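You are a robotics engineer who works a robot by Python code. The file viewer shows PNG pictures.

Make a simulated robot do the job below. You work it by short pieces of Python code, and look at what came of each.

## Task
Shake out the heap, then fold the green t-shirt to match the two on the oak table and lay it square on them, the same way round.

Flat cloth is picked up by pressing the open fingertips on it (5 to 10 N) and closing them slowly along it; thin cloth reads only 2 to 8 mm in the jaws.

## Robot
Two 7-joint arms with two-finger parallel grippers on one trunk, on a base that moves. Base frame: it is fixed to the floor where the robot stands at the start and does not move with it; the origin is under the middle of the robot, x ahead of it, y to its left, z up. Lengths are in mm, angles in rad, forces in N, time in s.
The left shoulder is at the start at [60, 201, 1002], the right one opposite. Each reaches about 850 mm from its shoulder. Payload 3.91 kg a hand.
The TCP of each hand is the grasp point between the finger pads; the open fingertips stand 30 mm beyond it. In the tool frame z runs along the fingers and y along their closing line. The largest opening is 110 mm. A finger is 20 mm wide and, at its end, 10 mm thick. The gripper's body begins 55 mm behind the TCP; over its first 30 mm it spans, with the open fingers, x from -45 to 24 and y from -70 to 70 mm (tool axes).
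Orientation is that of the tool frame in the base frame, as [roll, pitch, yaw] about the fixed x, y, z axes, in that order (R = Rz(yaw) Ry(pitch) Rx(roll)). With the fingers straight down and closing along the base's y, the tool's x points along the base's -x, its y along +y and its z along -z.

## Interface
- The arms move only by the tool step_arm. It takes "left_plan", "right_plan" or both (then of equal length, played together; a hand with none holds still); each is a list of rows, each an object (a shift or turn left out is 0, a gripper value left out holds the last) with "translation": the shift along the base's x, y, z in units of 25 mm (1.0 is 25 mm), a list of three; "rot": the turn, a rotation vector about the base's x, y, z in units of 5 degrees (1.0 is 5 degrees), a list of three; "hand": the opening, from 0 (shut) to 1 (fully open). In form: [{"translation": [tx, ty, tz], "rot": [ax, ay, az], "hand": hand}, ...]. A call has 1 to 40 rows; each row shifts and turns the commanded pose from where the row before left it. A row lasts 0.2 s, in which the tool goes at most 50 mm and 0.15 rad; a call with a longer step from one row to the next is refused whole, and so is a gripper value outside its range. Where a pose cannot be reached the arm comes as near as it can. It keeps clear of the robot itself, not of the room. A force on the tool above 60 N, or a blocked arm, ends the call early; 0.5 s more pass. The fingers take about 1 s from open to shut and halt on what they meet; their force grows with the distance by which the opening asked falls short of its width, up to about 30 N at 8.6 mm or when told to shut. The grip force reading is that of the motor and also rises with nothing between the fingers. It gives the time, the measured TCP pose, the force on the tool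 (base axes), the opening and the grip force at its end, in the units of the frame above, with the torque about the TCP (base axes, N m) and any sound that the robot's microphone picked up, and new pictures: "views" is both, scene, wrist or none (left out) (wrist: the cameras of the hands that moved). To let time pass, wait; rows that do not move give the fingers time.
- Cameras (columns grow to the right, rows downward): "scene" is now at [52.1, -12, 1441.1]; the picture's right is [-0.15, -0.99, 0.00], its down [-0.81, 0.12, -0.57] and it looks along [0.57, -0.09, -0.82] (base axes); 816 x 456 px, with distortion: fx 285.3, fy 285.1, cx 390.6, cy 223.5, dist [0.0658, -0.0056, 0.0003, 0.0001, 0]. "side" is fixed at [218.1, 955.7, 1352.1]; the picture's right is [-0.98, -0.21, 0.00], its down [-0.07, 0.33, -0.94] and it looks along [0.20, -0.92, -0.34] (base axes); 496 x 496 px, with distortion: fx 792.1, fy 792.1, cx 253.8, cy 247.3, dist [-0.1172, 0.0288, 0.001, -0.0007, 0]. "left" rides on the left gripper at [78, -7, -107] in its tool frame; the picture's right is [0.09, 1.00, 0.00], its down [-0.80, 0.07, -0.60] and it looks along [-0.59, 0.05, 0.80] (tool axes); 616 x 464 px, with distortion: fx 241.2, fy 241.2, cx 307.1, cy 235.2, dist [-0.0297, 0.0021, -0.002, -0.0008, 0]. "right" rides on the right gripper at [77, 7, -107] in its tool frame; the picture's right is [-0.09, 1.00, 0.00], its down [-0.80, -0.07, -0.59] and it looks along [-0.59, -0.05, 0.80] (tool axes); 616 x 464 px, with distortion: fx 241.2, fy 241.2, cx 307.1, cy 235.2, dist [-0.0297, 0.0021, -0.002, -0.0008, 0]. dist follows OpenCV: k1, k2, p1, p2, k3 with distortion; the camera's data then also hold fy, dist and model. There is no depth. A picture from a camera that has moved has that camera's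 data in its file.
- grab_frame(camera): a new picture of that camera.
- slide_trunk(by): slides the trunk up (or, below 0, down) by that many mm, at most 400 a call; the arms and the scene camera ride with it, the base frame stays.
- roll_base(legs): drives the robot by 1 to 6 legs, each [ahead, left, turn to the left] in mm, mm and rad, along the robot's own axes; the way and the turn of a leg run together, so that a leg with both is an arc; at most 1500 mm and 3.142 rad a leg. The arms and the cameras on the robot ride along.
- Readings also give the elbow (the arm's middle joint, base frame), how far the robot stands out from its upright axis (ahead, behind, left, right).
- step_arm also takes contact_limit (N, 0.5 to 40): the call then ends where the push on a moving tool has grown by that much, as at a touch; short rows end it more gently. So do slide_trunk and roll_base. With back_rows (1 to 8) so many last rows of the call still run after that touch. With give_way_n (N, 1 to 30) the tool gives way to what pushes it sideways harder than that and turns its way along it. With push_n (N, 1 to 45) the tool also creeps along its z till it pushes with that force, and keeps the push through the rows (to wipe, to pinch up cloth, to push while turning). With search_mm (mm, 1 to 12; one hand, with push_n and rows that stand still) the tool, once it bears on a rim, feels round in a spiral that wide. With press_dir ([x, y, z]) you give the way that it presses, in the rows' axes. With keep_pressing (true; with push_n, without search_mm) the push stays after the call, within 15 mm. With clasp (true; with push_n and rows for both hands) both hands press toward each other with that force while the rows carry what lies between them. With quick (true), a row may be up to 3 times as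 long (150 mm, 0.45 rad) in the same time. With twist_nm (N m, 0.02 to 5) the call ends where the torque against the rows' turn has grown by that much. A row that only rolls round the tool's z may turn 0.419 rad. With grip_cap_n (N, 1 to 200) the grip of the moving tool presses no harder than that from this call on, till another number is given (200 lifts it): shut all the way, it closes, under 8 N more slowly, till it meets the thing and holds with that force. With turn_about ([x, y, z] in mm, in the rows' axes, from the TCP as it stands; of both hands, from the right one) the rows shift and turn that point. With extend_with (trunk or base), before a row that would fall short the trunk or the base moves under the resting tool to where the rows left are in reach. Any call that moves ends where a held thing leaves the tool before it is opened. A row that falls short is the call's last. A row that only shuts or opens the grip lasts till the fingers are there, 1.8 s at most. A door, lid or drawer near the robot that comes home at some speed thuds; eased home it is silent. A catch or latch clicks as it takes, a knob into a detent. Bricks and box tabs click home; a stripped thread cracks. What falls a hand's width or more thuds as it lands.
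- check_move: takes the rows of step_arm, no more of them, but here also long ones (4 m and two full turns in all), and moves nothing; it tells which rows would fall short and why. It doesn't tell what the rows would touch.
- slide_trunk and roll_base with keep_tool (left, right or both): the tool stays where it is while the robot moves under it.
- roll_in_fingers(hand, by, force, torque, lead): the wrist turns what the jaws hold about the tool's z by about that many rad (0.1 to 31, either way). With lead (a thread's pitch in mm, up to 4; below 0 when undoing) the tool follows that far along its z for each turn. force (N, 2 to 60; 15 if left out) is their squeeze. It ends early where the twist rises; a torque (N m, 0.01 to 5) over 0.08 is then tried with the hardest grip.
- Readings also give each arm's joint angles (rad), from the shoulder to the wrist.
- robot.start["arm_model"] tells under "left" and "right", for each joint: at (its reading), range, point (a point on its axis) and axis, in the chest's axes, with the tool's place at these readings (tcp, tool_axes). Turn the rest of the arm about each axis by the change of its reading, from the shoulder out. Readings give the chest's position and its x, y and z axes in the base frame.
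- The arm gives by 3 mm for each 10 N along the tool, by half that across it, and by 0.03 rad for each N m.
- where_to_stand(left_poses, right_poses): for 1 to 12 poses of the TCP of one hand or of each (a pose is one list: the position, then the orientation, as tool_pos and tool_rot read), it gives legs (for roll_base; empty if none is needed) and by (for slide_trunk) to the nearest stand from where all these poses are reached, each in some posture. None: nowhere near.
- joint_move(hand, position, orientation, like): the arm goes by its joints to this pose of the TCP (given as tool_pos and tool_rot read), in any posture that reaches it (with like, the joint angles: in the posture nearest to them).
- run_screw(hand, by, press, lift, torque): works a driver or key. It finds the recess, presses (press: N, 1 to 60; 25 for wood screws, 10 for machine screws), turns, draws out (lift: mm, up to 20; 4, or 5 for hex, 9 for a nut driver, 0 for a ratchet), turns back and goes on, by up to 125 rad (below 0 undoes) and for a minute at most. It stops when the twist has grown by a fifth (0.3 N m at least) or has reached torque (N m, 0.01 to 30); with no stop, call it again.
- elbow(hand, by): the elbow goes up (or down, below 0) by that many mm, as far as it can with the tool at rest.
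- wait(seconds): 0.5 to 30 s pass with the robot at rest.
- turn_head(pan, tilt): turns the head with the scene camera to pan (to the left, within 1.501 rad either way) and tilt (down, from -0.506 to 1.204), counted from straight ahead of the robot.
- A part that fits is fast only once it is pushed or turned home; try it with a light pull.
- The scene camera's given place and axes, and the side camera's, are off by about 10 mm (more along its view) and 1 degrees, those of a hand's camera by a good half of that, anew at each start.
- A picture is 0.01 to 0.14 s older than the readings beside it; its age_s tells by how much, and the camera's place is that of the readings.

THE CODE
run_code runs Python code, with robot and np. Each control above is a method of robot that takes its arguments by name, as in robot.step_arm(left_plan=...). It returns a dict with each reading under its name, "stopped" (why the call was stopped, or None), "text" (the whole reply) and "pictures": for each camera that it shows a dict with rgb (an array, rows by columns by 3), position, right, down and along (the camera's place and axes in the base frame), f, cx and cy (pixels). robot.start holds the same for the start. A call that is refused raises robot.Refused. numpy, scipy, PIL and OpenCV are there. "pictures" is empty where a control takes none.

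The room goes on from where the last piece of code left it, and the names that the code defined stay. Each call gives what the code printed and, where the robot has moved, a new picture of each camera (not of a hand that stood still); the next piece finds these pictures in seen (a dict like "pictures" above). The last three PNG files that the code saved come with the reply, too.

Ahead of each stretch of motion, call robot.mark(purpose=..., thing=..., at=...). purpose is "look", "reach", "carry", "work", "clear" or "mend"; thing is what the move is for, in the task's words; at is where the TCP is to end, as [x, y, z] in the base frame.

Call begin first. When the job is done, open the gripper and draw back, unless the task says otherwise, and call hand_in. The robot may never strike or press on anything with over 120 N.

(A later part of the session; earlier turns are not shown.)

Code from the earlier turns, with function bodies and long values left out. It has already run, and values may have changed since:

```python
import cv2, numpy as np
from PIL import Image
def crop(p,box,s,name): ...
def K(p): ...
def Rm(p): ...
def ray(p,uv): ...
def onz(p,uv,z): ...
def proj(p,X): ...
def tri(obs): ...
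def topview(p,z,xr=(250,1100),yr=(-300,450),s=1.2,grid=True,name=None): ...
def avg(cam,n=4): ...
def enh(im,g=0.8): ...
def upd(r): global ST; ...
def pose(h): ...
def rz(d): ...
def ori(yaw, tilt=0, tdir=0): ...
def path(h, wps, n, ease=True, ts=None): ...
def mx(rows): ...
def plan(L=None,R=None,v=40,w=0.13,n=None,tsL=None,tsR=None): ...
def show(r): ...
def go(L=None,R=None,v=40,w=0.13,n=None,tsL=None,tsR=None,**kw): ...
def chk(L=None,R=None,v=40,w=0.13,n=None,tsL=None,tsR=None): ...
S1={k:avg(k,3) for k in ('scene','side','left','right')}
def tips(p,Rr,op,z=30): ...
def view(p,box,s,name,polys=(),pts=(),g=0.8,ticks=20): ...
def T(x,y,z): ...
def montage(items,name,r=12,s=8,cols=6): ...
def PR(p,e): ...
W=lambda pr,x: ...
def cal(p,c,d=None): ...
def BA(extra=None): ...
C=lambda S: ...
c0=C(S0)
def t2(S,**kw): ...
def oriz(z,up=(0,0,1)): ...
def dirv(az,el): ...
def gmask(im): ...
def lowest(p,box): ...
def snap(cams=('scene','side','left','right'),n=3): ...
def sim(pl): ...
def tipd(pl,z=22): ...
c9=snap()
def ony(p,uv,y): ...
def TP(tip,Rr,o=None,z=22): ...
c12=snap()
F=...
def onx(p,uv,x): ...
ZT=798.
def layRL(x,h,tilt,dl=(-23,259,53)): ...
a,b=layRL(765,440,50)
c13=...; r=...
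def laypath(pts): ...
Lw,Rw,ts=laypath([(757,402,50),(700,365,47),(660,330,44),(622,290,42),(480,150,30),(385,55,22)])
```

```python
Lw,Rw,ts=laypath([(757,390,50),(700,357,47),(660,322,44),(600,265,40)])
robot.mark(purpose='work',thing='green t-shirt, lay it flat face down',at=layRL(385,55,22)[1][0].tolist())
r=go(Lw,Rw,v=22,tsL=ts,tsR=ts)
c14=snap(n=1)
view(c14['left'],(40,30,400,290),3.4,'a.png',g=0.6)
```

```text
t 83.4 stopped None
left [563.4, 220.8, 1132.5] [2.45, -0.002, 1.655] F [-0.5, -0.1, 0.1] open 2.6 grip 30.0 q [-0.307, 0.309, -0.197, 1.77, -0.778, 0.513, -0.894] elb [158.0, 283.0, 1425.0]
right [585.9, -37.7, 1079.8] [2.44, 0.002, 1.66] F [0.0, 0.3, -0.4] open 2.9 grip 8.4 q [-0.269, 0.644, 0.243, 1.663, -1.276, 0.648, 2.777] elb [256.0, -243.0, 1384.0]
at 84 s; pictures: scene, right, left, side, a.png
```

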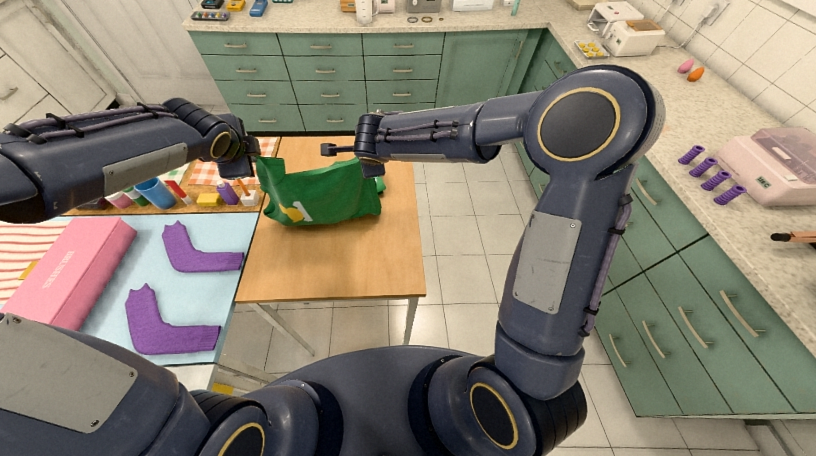

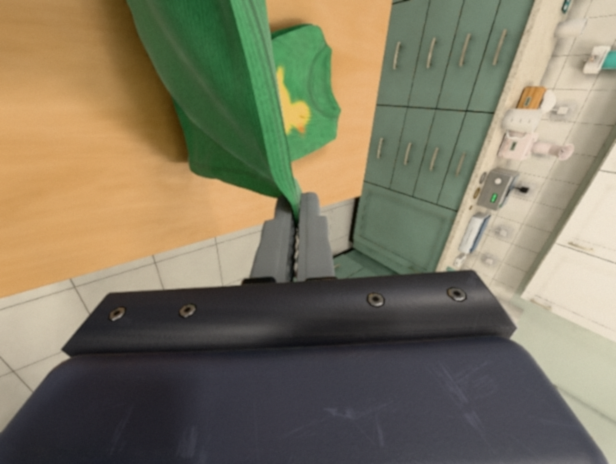

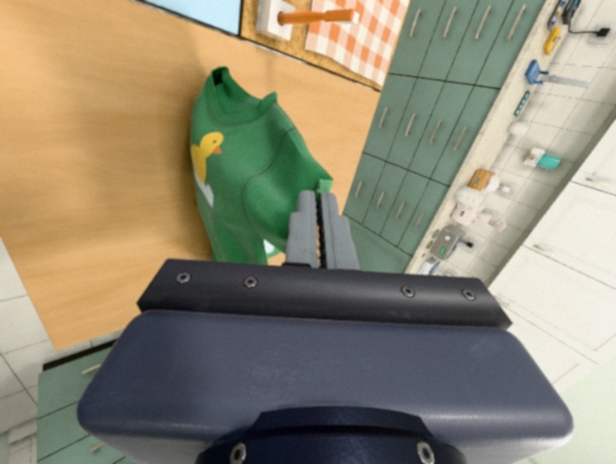

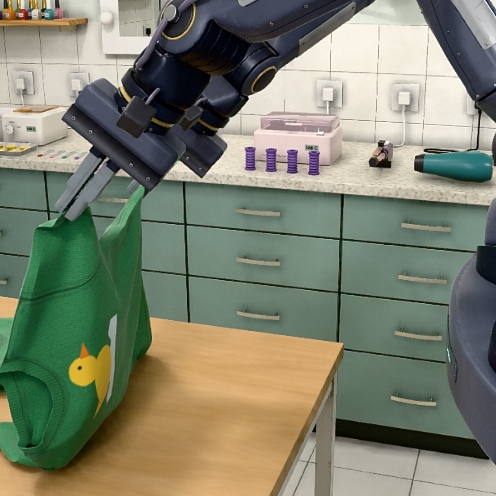

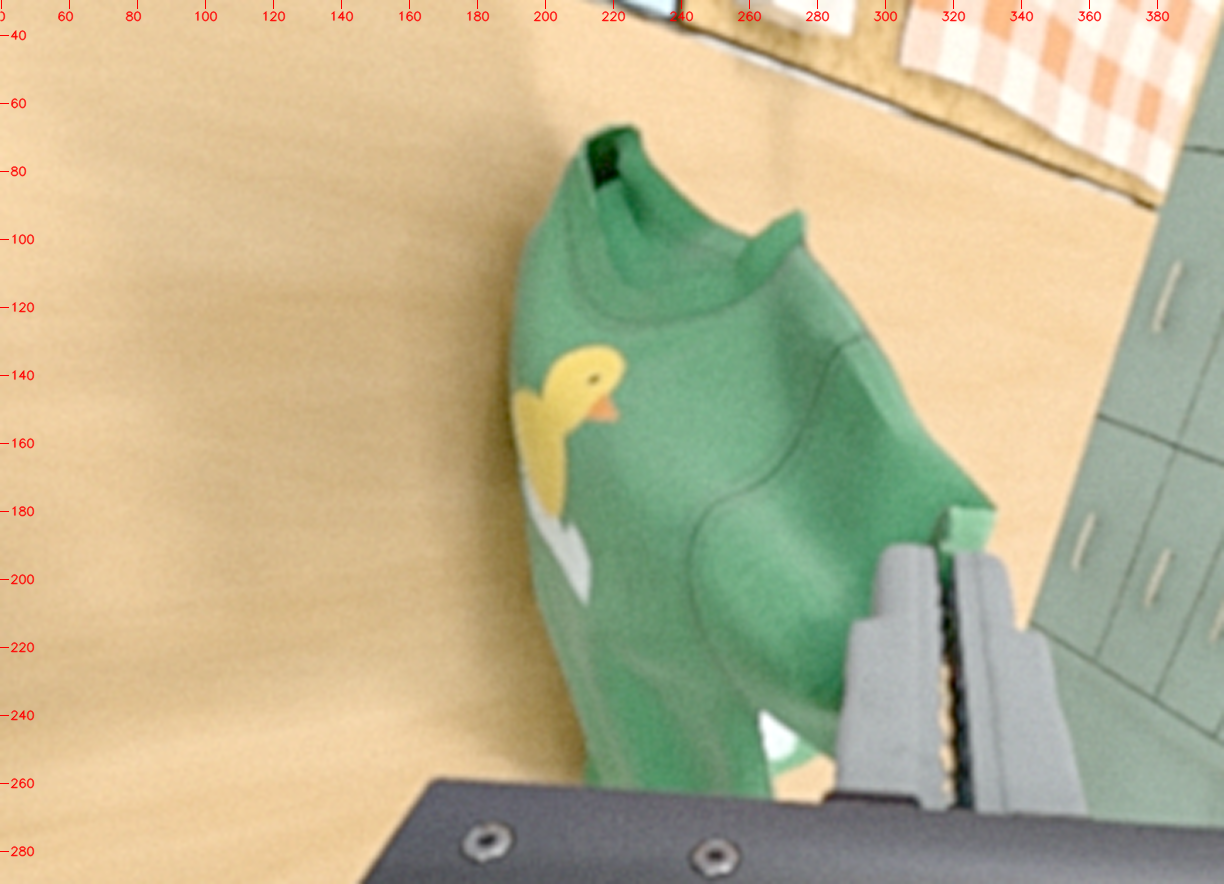

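```python
Lw,Rw,ts=laypath([(480,150,25),(378,52,10)])
r=chk(Lw,Rw,v=22,tsL=ts,tsR=ts)
if 'every row' in r['text']:
    r=go(Lw,Rw,v=22,tsL=ts,tsR=ts)
    c15=snap(n=2)
    topview(c15['scene'],ZT+4,xr=(250,900),yr=(-200,400),s=1.6,name='a.png')
```

```text
17 rows: every row is in reach
t 88.9 stopped None
left [351.0, 202.5, 925.5] [2.967, 0.002, 1.662] F [-0.1, -0.1, 0.1] open 2.6 grip 30.3 q [-0.335, 0.457, -0.346, 2.342, -0.848, 0.29, -0.668] elb [201.0, 259.0, 1413.0]
right [374.4, -56.7, 871.0] [2.965, -0.003, 1.655] F [0.1, -0.2, -0.2] open 2.9 grip 8.3 q [-0.532, 0.85, -0.145, 2.14, -1.122, 0.295, 2.995] elb [279.0, -157.0, 1365.0]
at 89 s; pictures: scene, right, left, side, a.png
```

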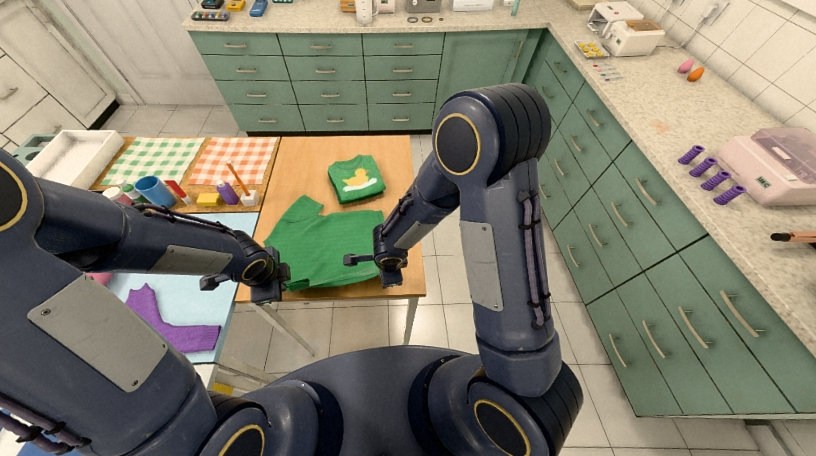

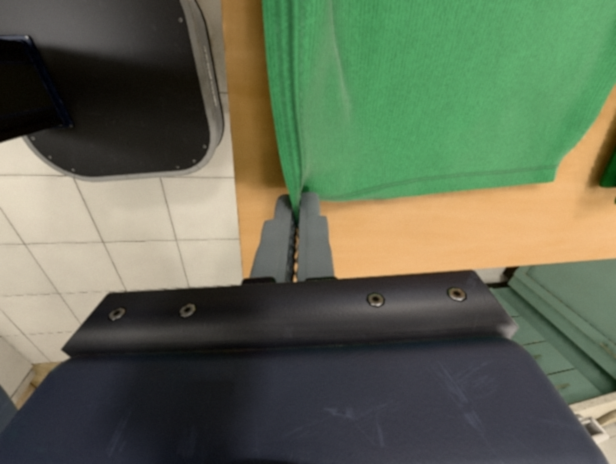

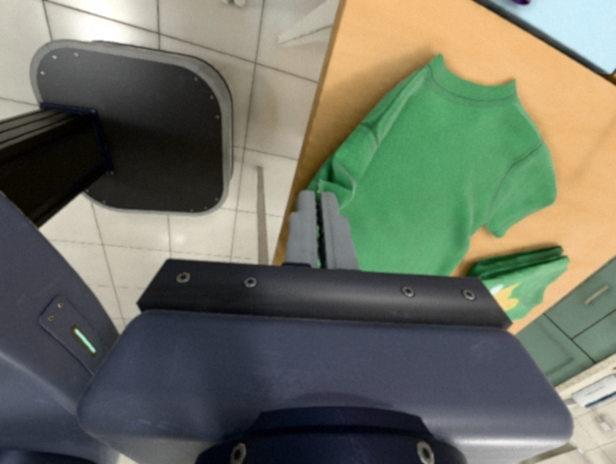

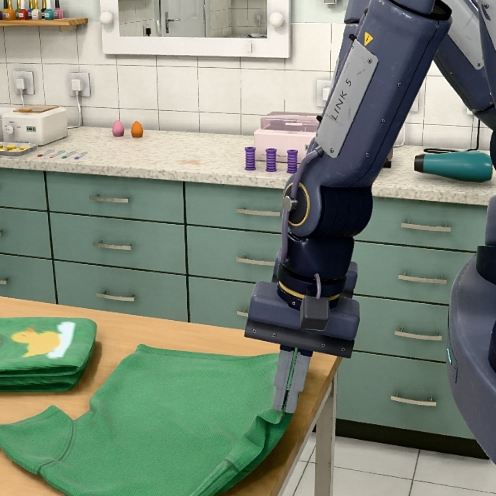

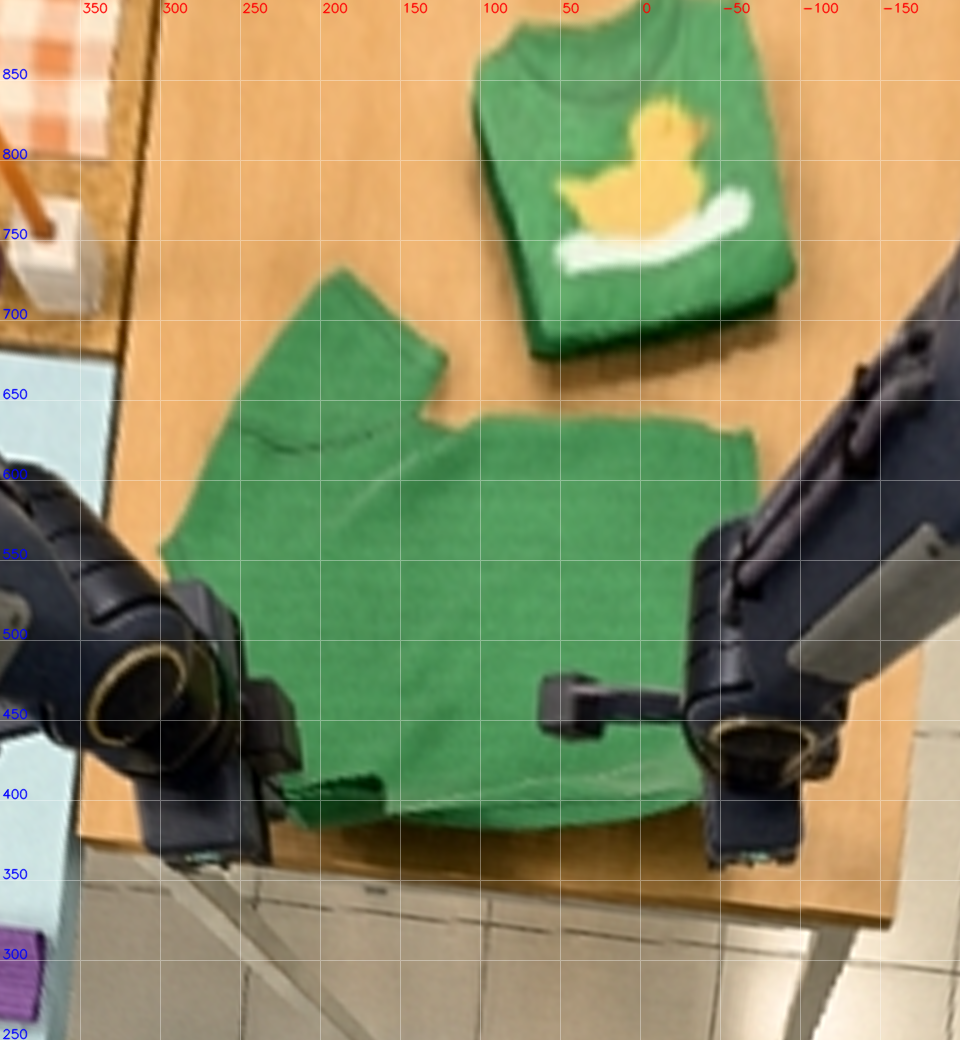

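```python
topview(c15['left'],ZT+5,xr=(320,800),yr=(-120,360),s=2.2,name='a.png')
topview(c15['right'],ZT+5,xr=(320,800),yr=(-140,200),s=2.2,name='b.png')
topview(c15['side'],ZT+5,xr=(320,800),yr=(-140,360),s=2.2,name='c.png');
```

```text
at 89 s; pictures: a.png, b.png, c.png
```

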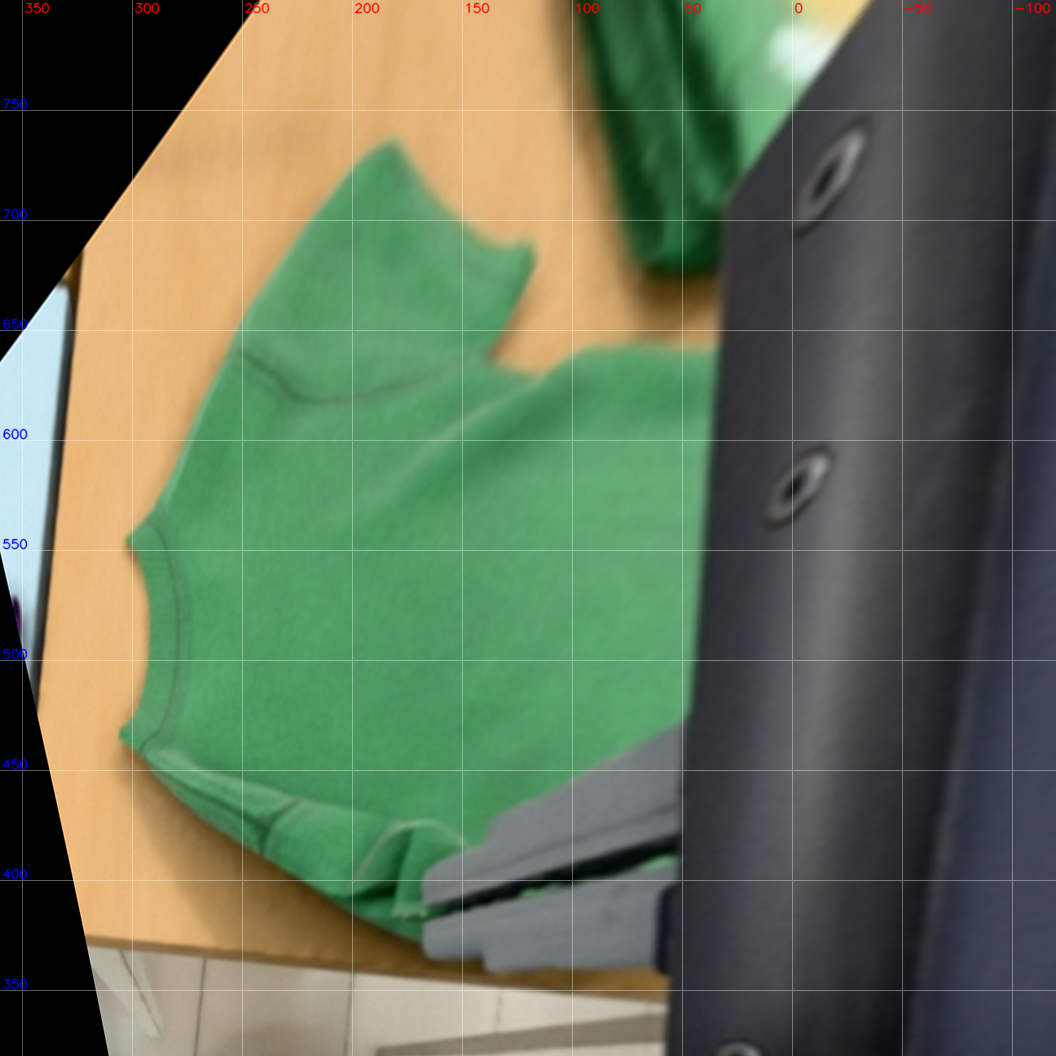

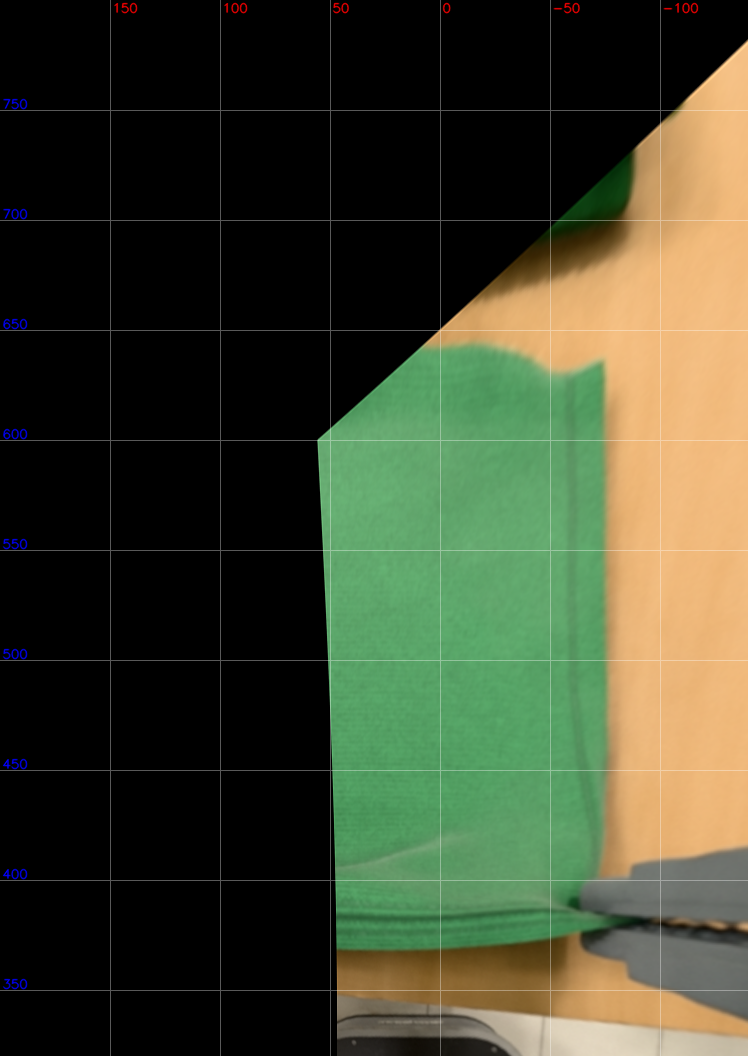

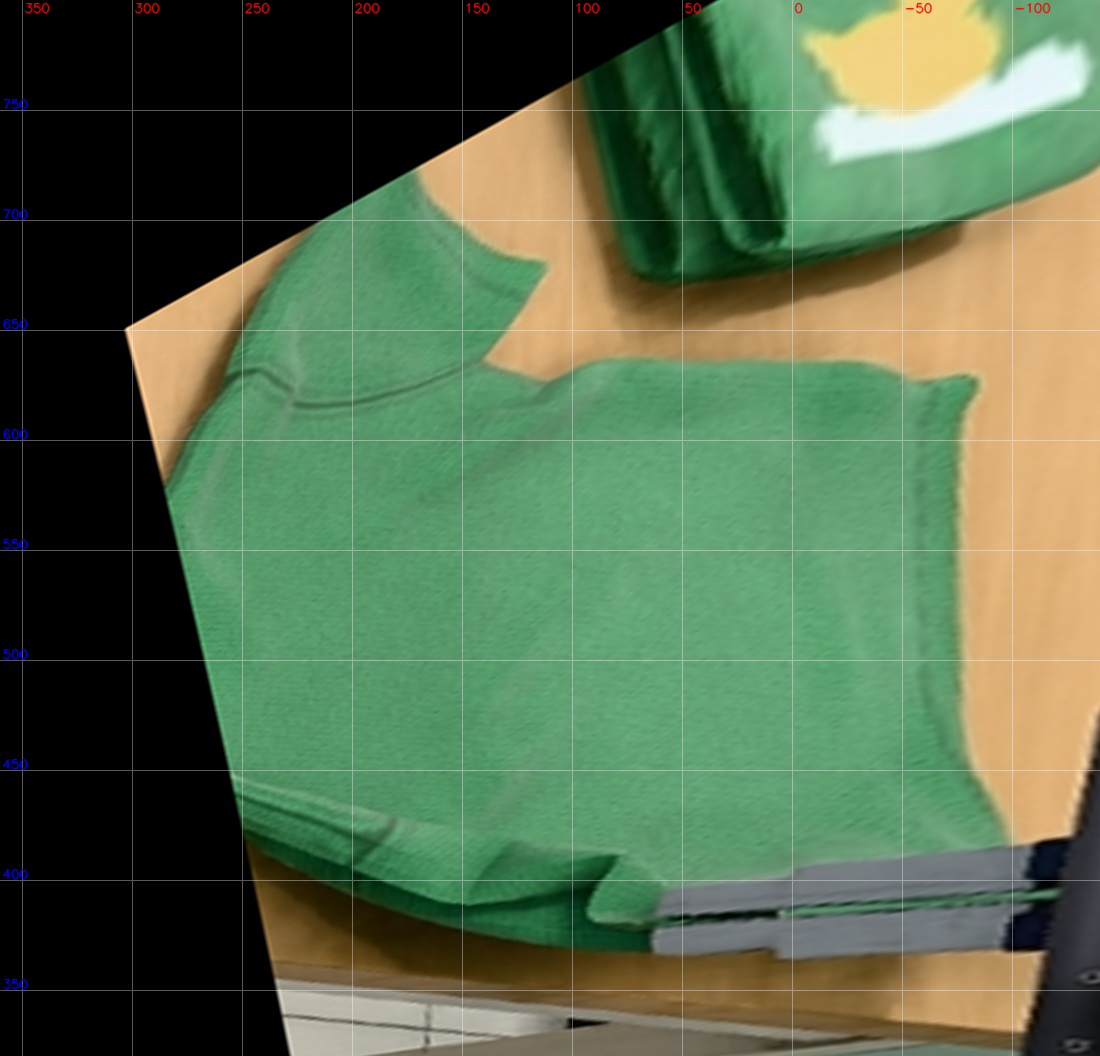

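```python
ims=[topview(c[k],832,xr=(620,910),yr=(-130,140),s=2.2) for c,k in ((c0,'scene'),(c9,'right'),(c12,'right'),(C(S1),'right'),(c13,'scene'),(c13,'right'))]
Image.fromarray(np.vstack([np.hstack(ims[:3]),np.hstack(ims[3:])])).save('a.png')
```

```text
at 89 s; pictures: a.png
```

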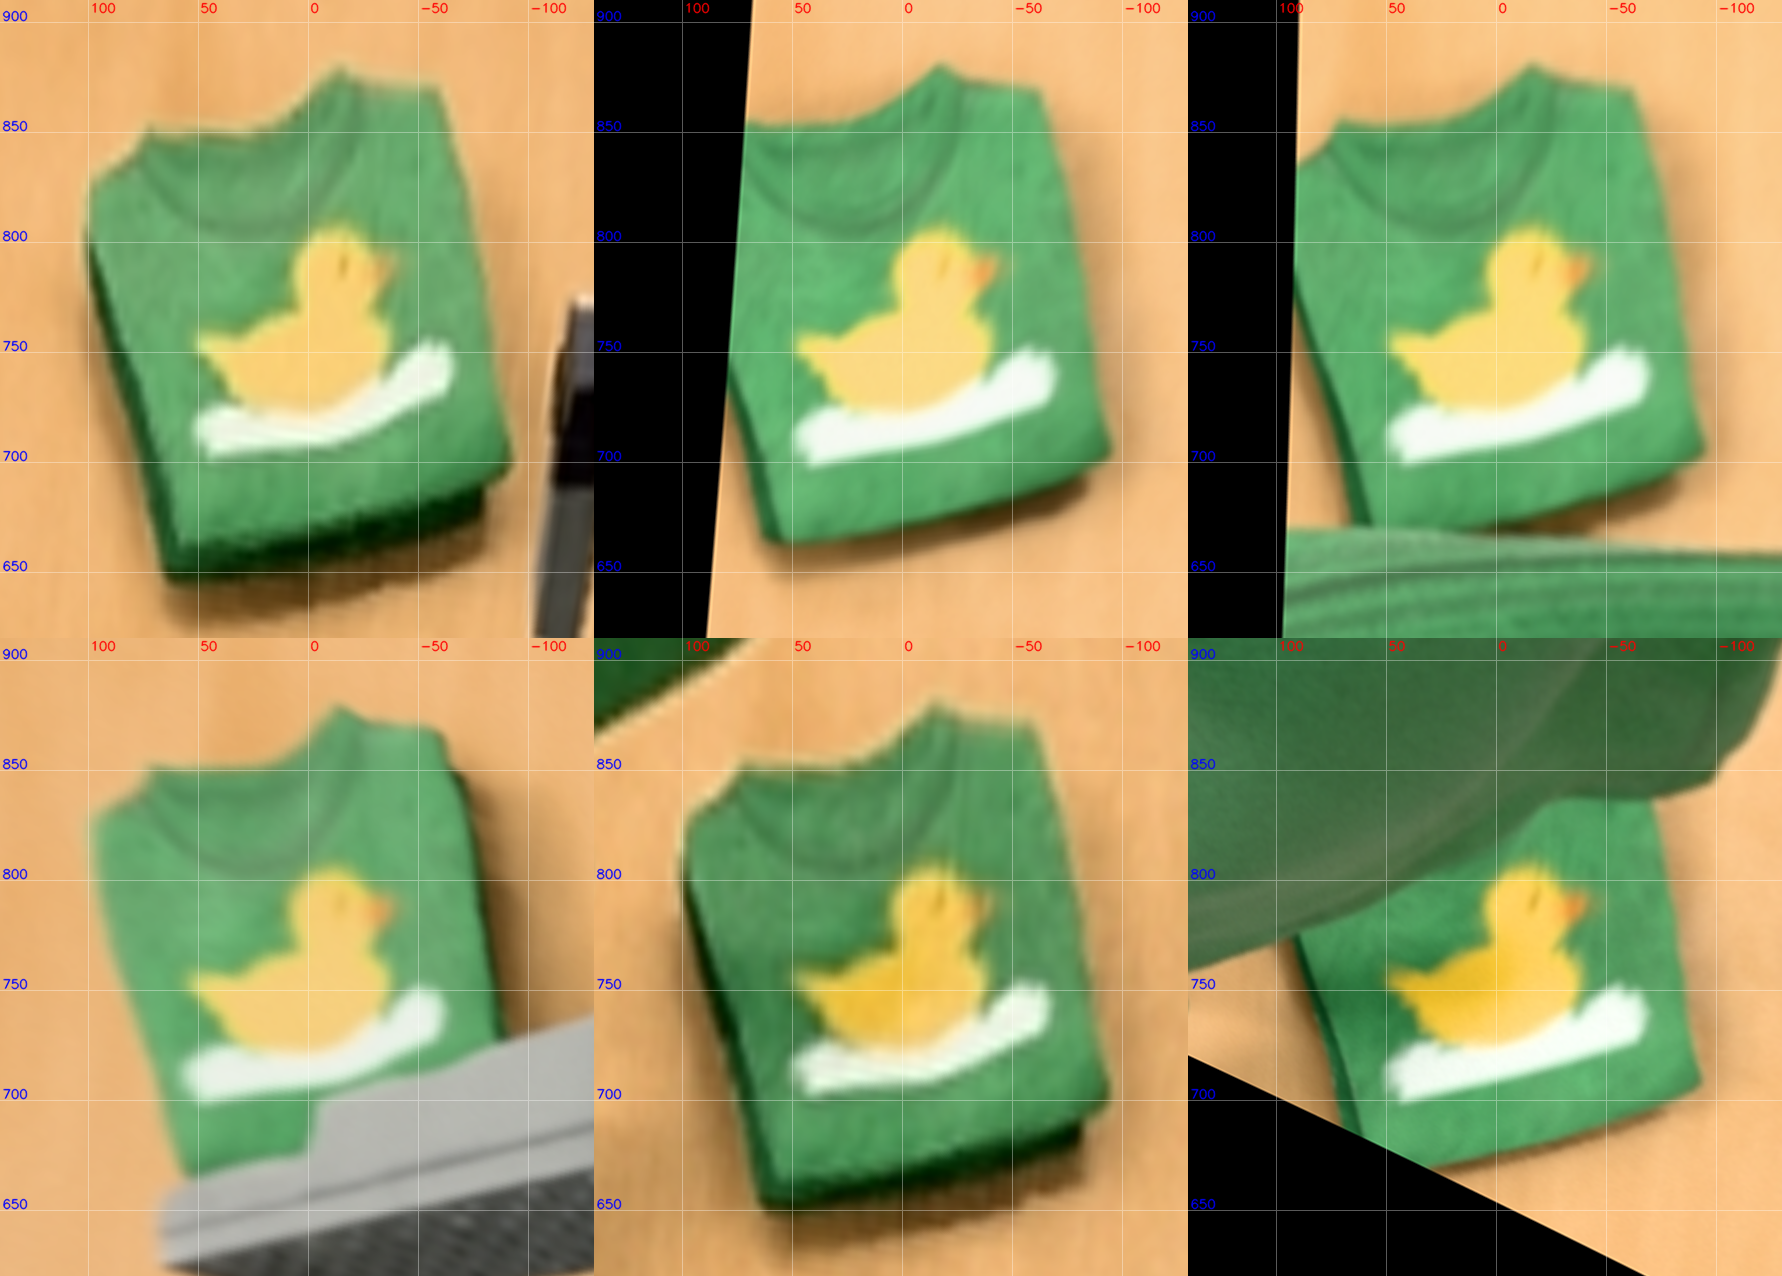

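```python
def arc(h,fold,end,r0,angs,tilts,k=0.93):
    pass
Lw=[TP([400,199,920],ori(-86,3,4),0),TP([460,195,915],ori(-87,-6,3),0),TP([520,191,875],ori(-88,-16,2),0),TP([558,188,830],ori(-88,-24,2),0)]
Rw=[TP([400,-57,857],ori(-86,2,4),0),TP([427,-57,857],ori(-87,-8,3),0),TP([453,-57,843],ori(-88,-20,2),0),TP([470,-57,823],ori(-88,-30,2),0)]
ts=[.2,.47,.75,1]
r=chk(Lw,Rw,v=20,tsL=ts,tsR=ts);print(tipd(plan(Lw,Rw,v=20,tsL=ts,tsR=ts)))
if 'every row' in r['text']:
    robot.mark(purpose='work',thing='green t-shirt, fold the near side over the back',at=Lw[-1][0].tolist())
    r=go(Lw,Rw,v=20,tsL=ts,tsR=ts)
    c16=snap(n=2)
    topview(c16['side'],ZT+8,xr=(320,800),yr=(-140,360),s=2,name='a.png')
    Image.fromarray(np.hstack([topview(c16['left'],ZT+8,xr=(320,800),yr=(40,360),s=2),topview(c16['right'],ZT+8,xr=(320,800),yr=(-140,200),s=2)])).save('b.png')
    topview(c16['scene'],ZT+8,xr=(320,800),yr=(-140,360),s=2,name='c.png')
```

```text
18 rows: every row is in reach
[265, 265, 265, 264, 264, 263, 262, 261, 260, 260, 259, 259, 258, 258, 259, 259, 259, 260, 260]
t 93.0 stopped None
left [566.5, 187.9, 850.1] [-2.726, 0.004, 1.6] F [-0.3, -0.5, 0.0] open 2.6 grip 30.9 q [0.037, 1.278, 0.028, 0.862, -0.342, 1.438, -1.368] elb [383.0, 246.0, 1198.9]
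right [481.0, -57.4, 841.9] [-2.616, 0.002, 1.606] F [0.1, -0.2, 0.0] open 2.9 grip 8.3 q [-0.073, 1.293, 0.25, 1.134, -0.449, 1.379, 2.084] elb [384.0, -211.0, 1206.0]
at 93 s; pictures: scene, right, left, side, a.png, b.png, c.png
```

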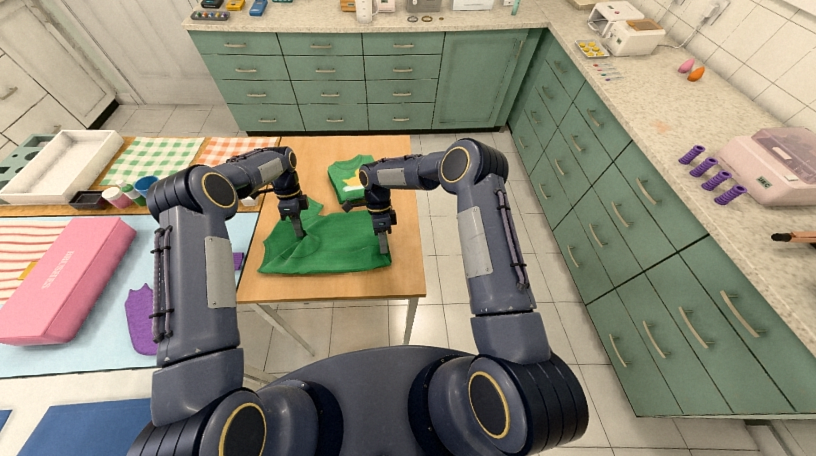

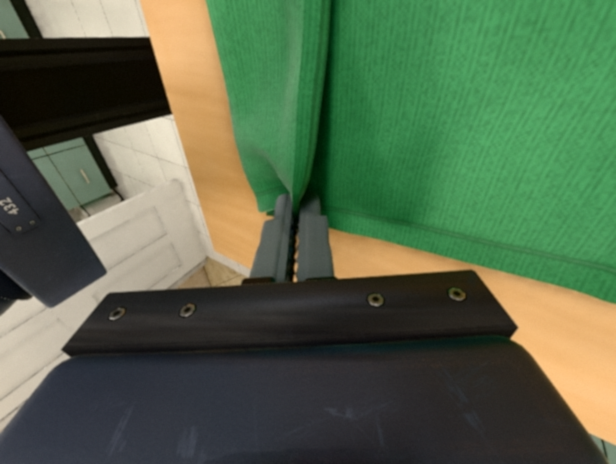

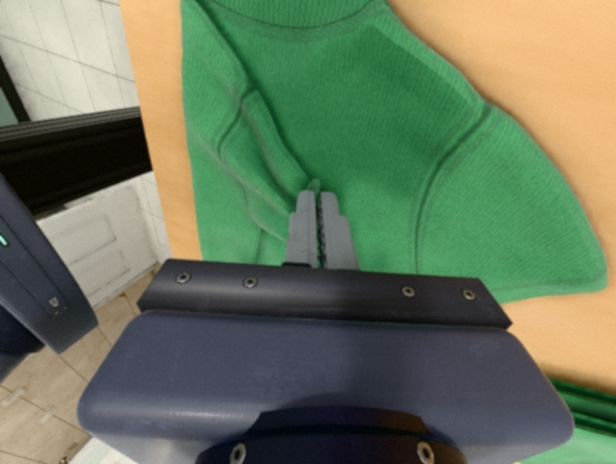

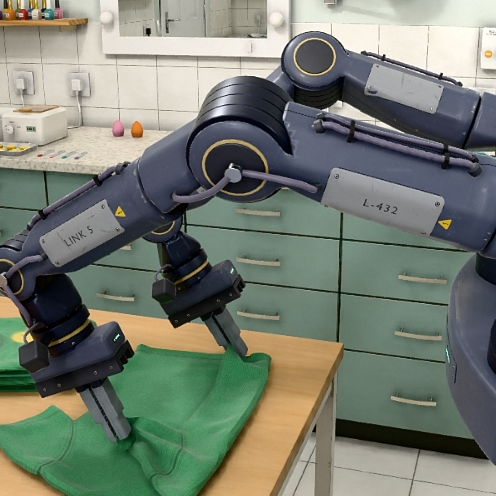

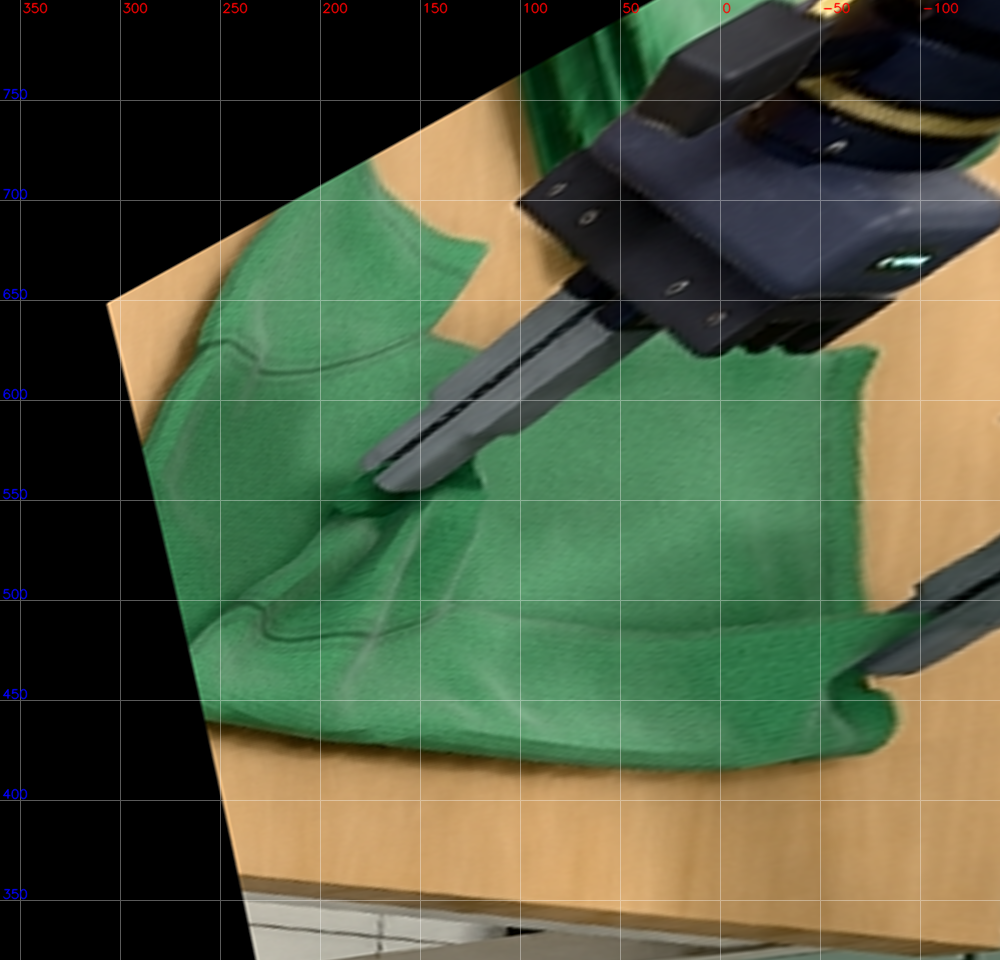

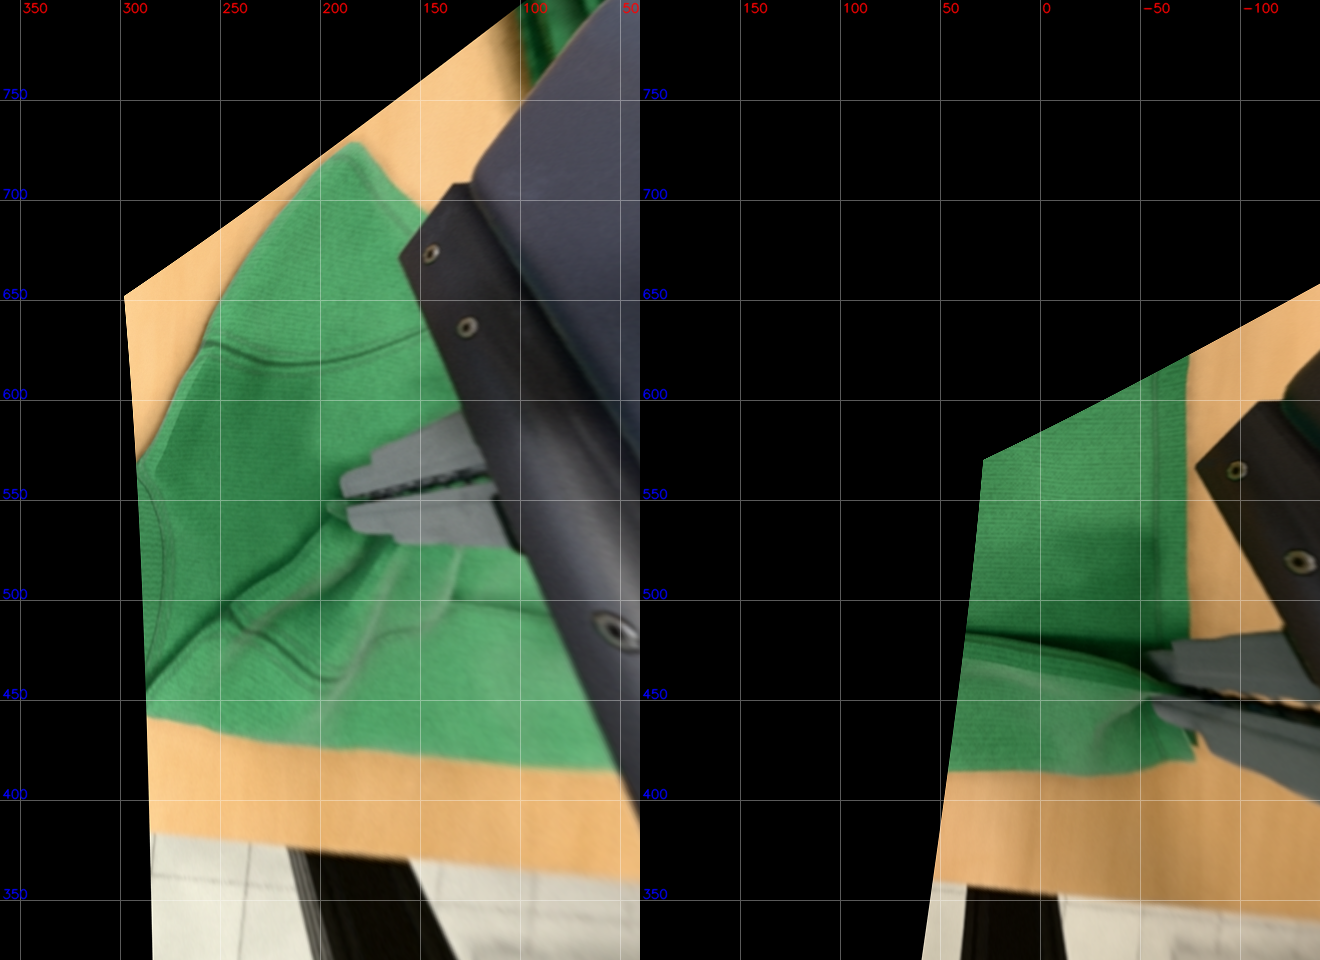

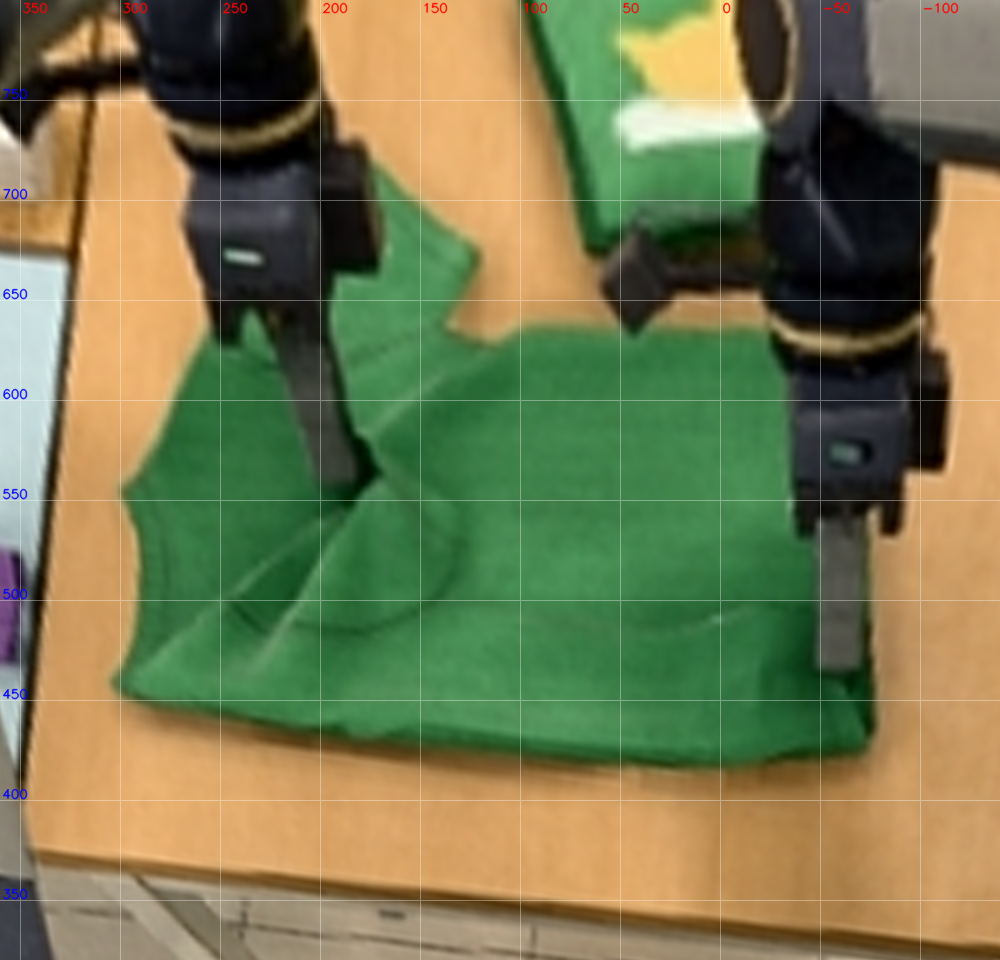

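```python
view(c16['left'],(160,0,400,270),4,'a.png',g=0.7)
view(c16['side'],(0,330,290,496),4.5,'b.png',g=0.7)
view(c16['scene'],(245,190,400,285),8,'c.png',g=0.6)
```

```text
at 93 s; pictures: a.png, b.png, c.png
```

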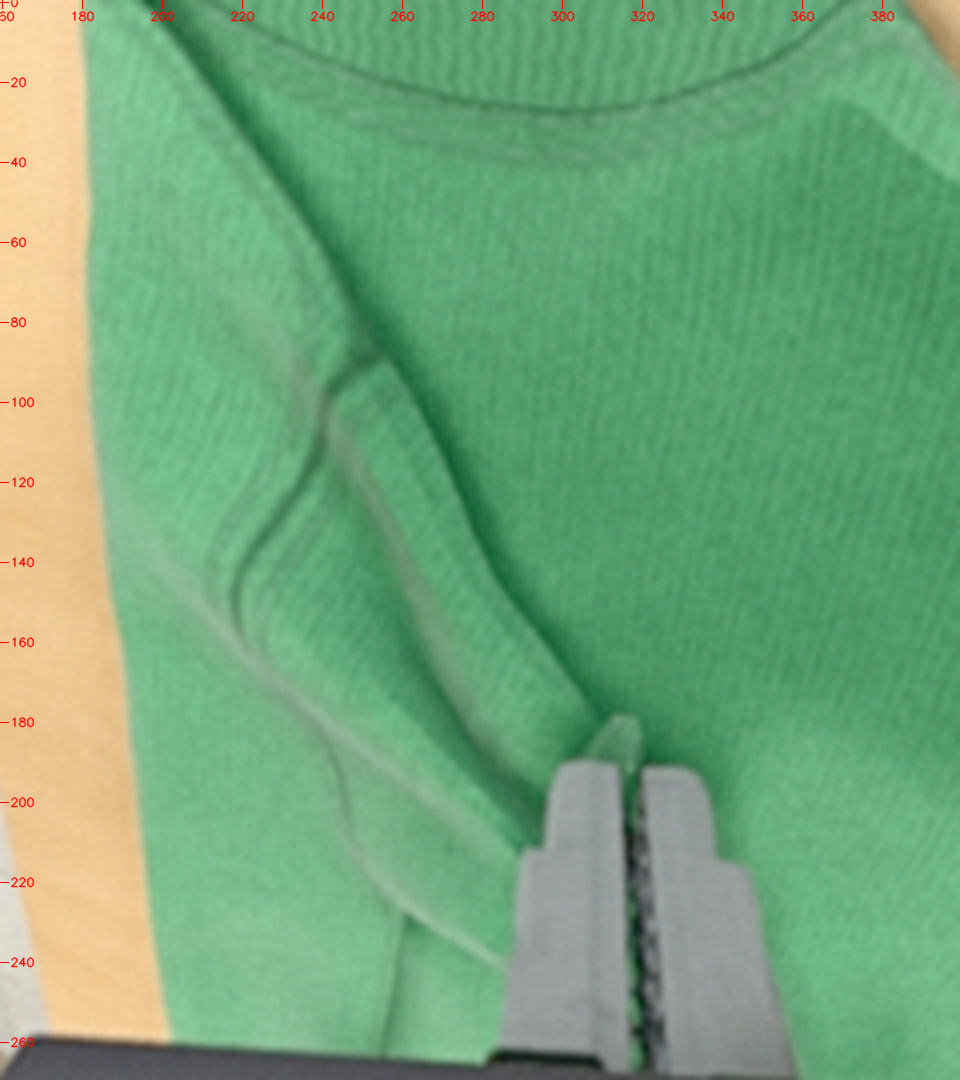

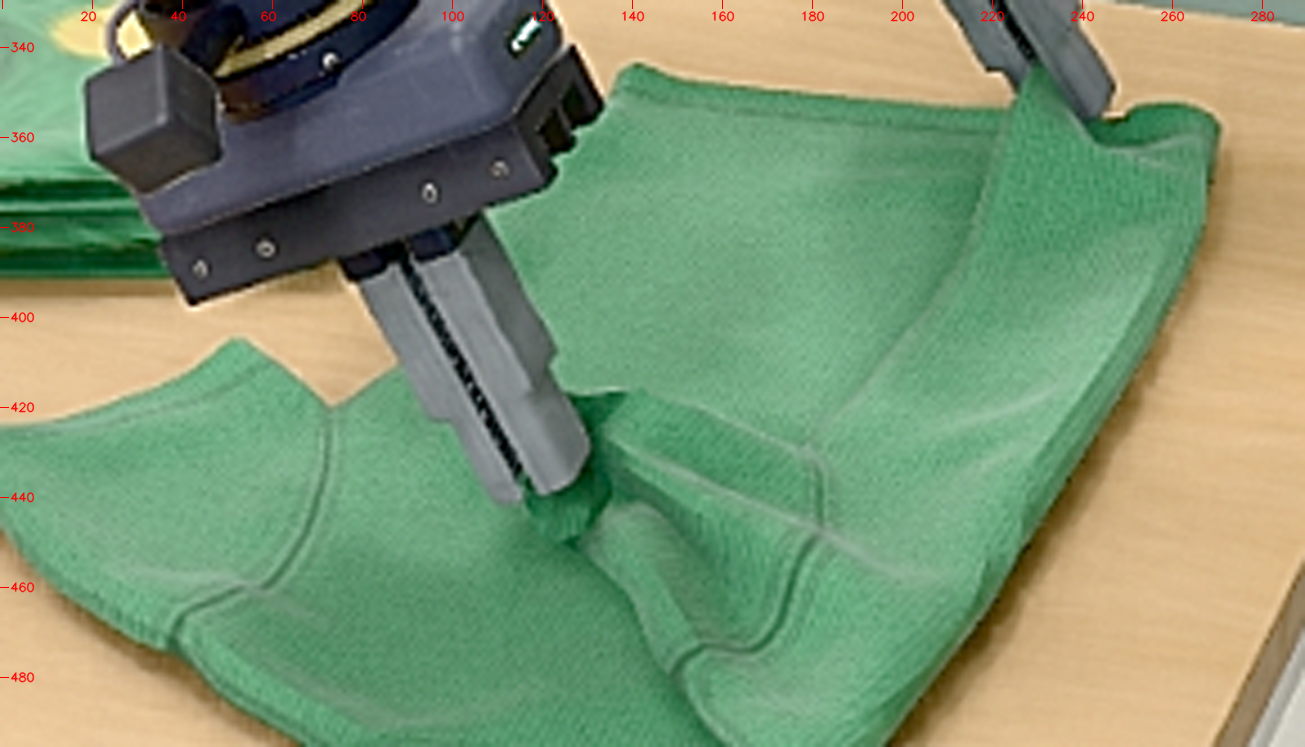

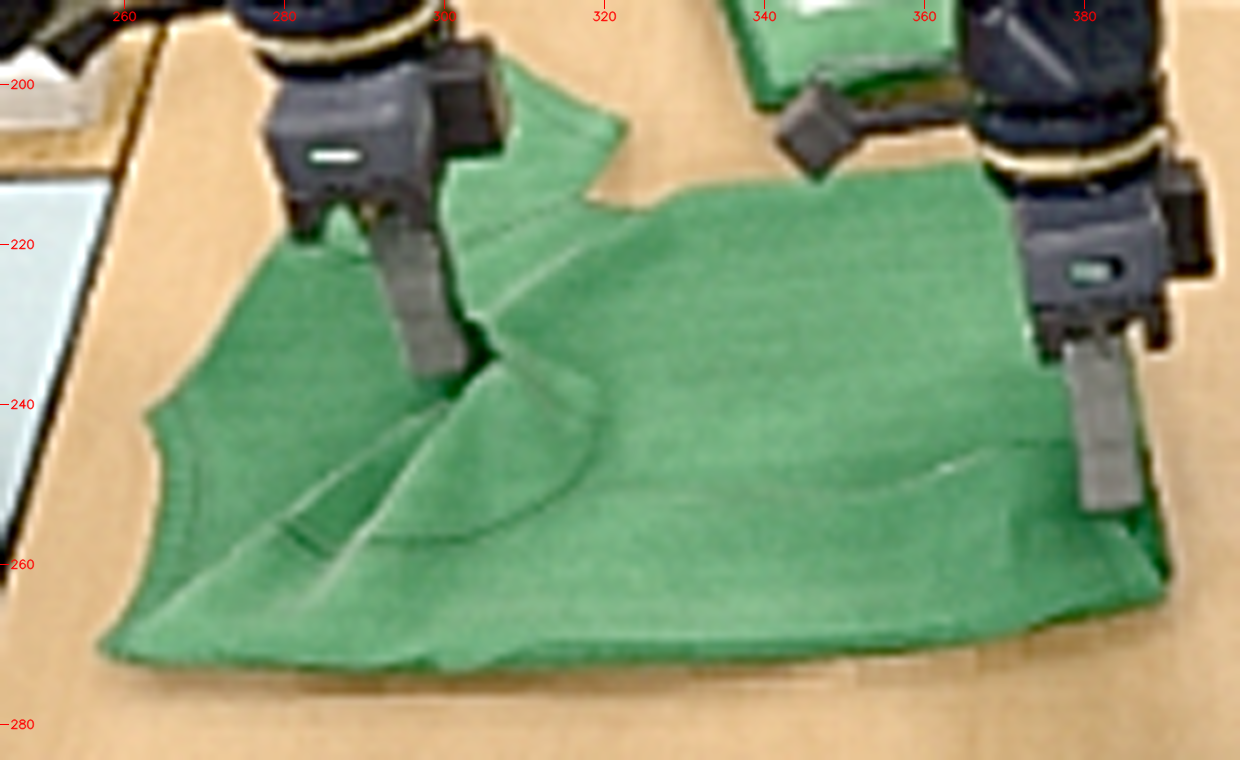

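```python
Lw=[TP([551,199,826],ori(-122,36,148),0)]
Rw=[TP([466,-58,821],ori(-88,-38,2),0)]
r=chk(Lw,Rw,v=20)
if 'every row' in r['text']:
    robot.mark(purpose='work',thing='green t-shirt, lay the near sleeve flat',at=Lw[-1][0].tolist())
    r=go(Lw,Rw,v=20)
    c17=snap(n=2)
    view(c17['left'],(100,0,500,270),3,'a.png',g=0.7)
    view(c17['side'],(0,330,290,496),4.5,'b.png',g=0.7)
    topview(c17['scene'],ZT+10,xr=(320,800),yr=(-140,360),s=2,name='c.png')
```

```text
7 rows: every row is in reach
t 95.0 stopped None
left [562.9, 192.1, 843.5] [-2.512, -0.005, 1.016] F [0.3, 0.1, 0.0] open 2.6 grip 29.7 q [-0.065, 1.449, -0.019, 0.661, -0.56, 1.686, -1.841] elb [395.0, 195.0, 1157.0]
right [479.5, -56.8, 838.8] [-2.478, -0.002, 1.607] F [-0.2, -0.4, 0.1] open 2.9 grip 8.9 q [-0.07, 1.386, 0.251, 0.984, -0.401, 1.552, 2.039] elb [391.0, -201.0, 1178.0]
at 95 s; pictures: scene, right, left, side, a.png, b.png, c.png
```

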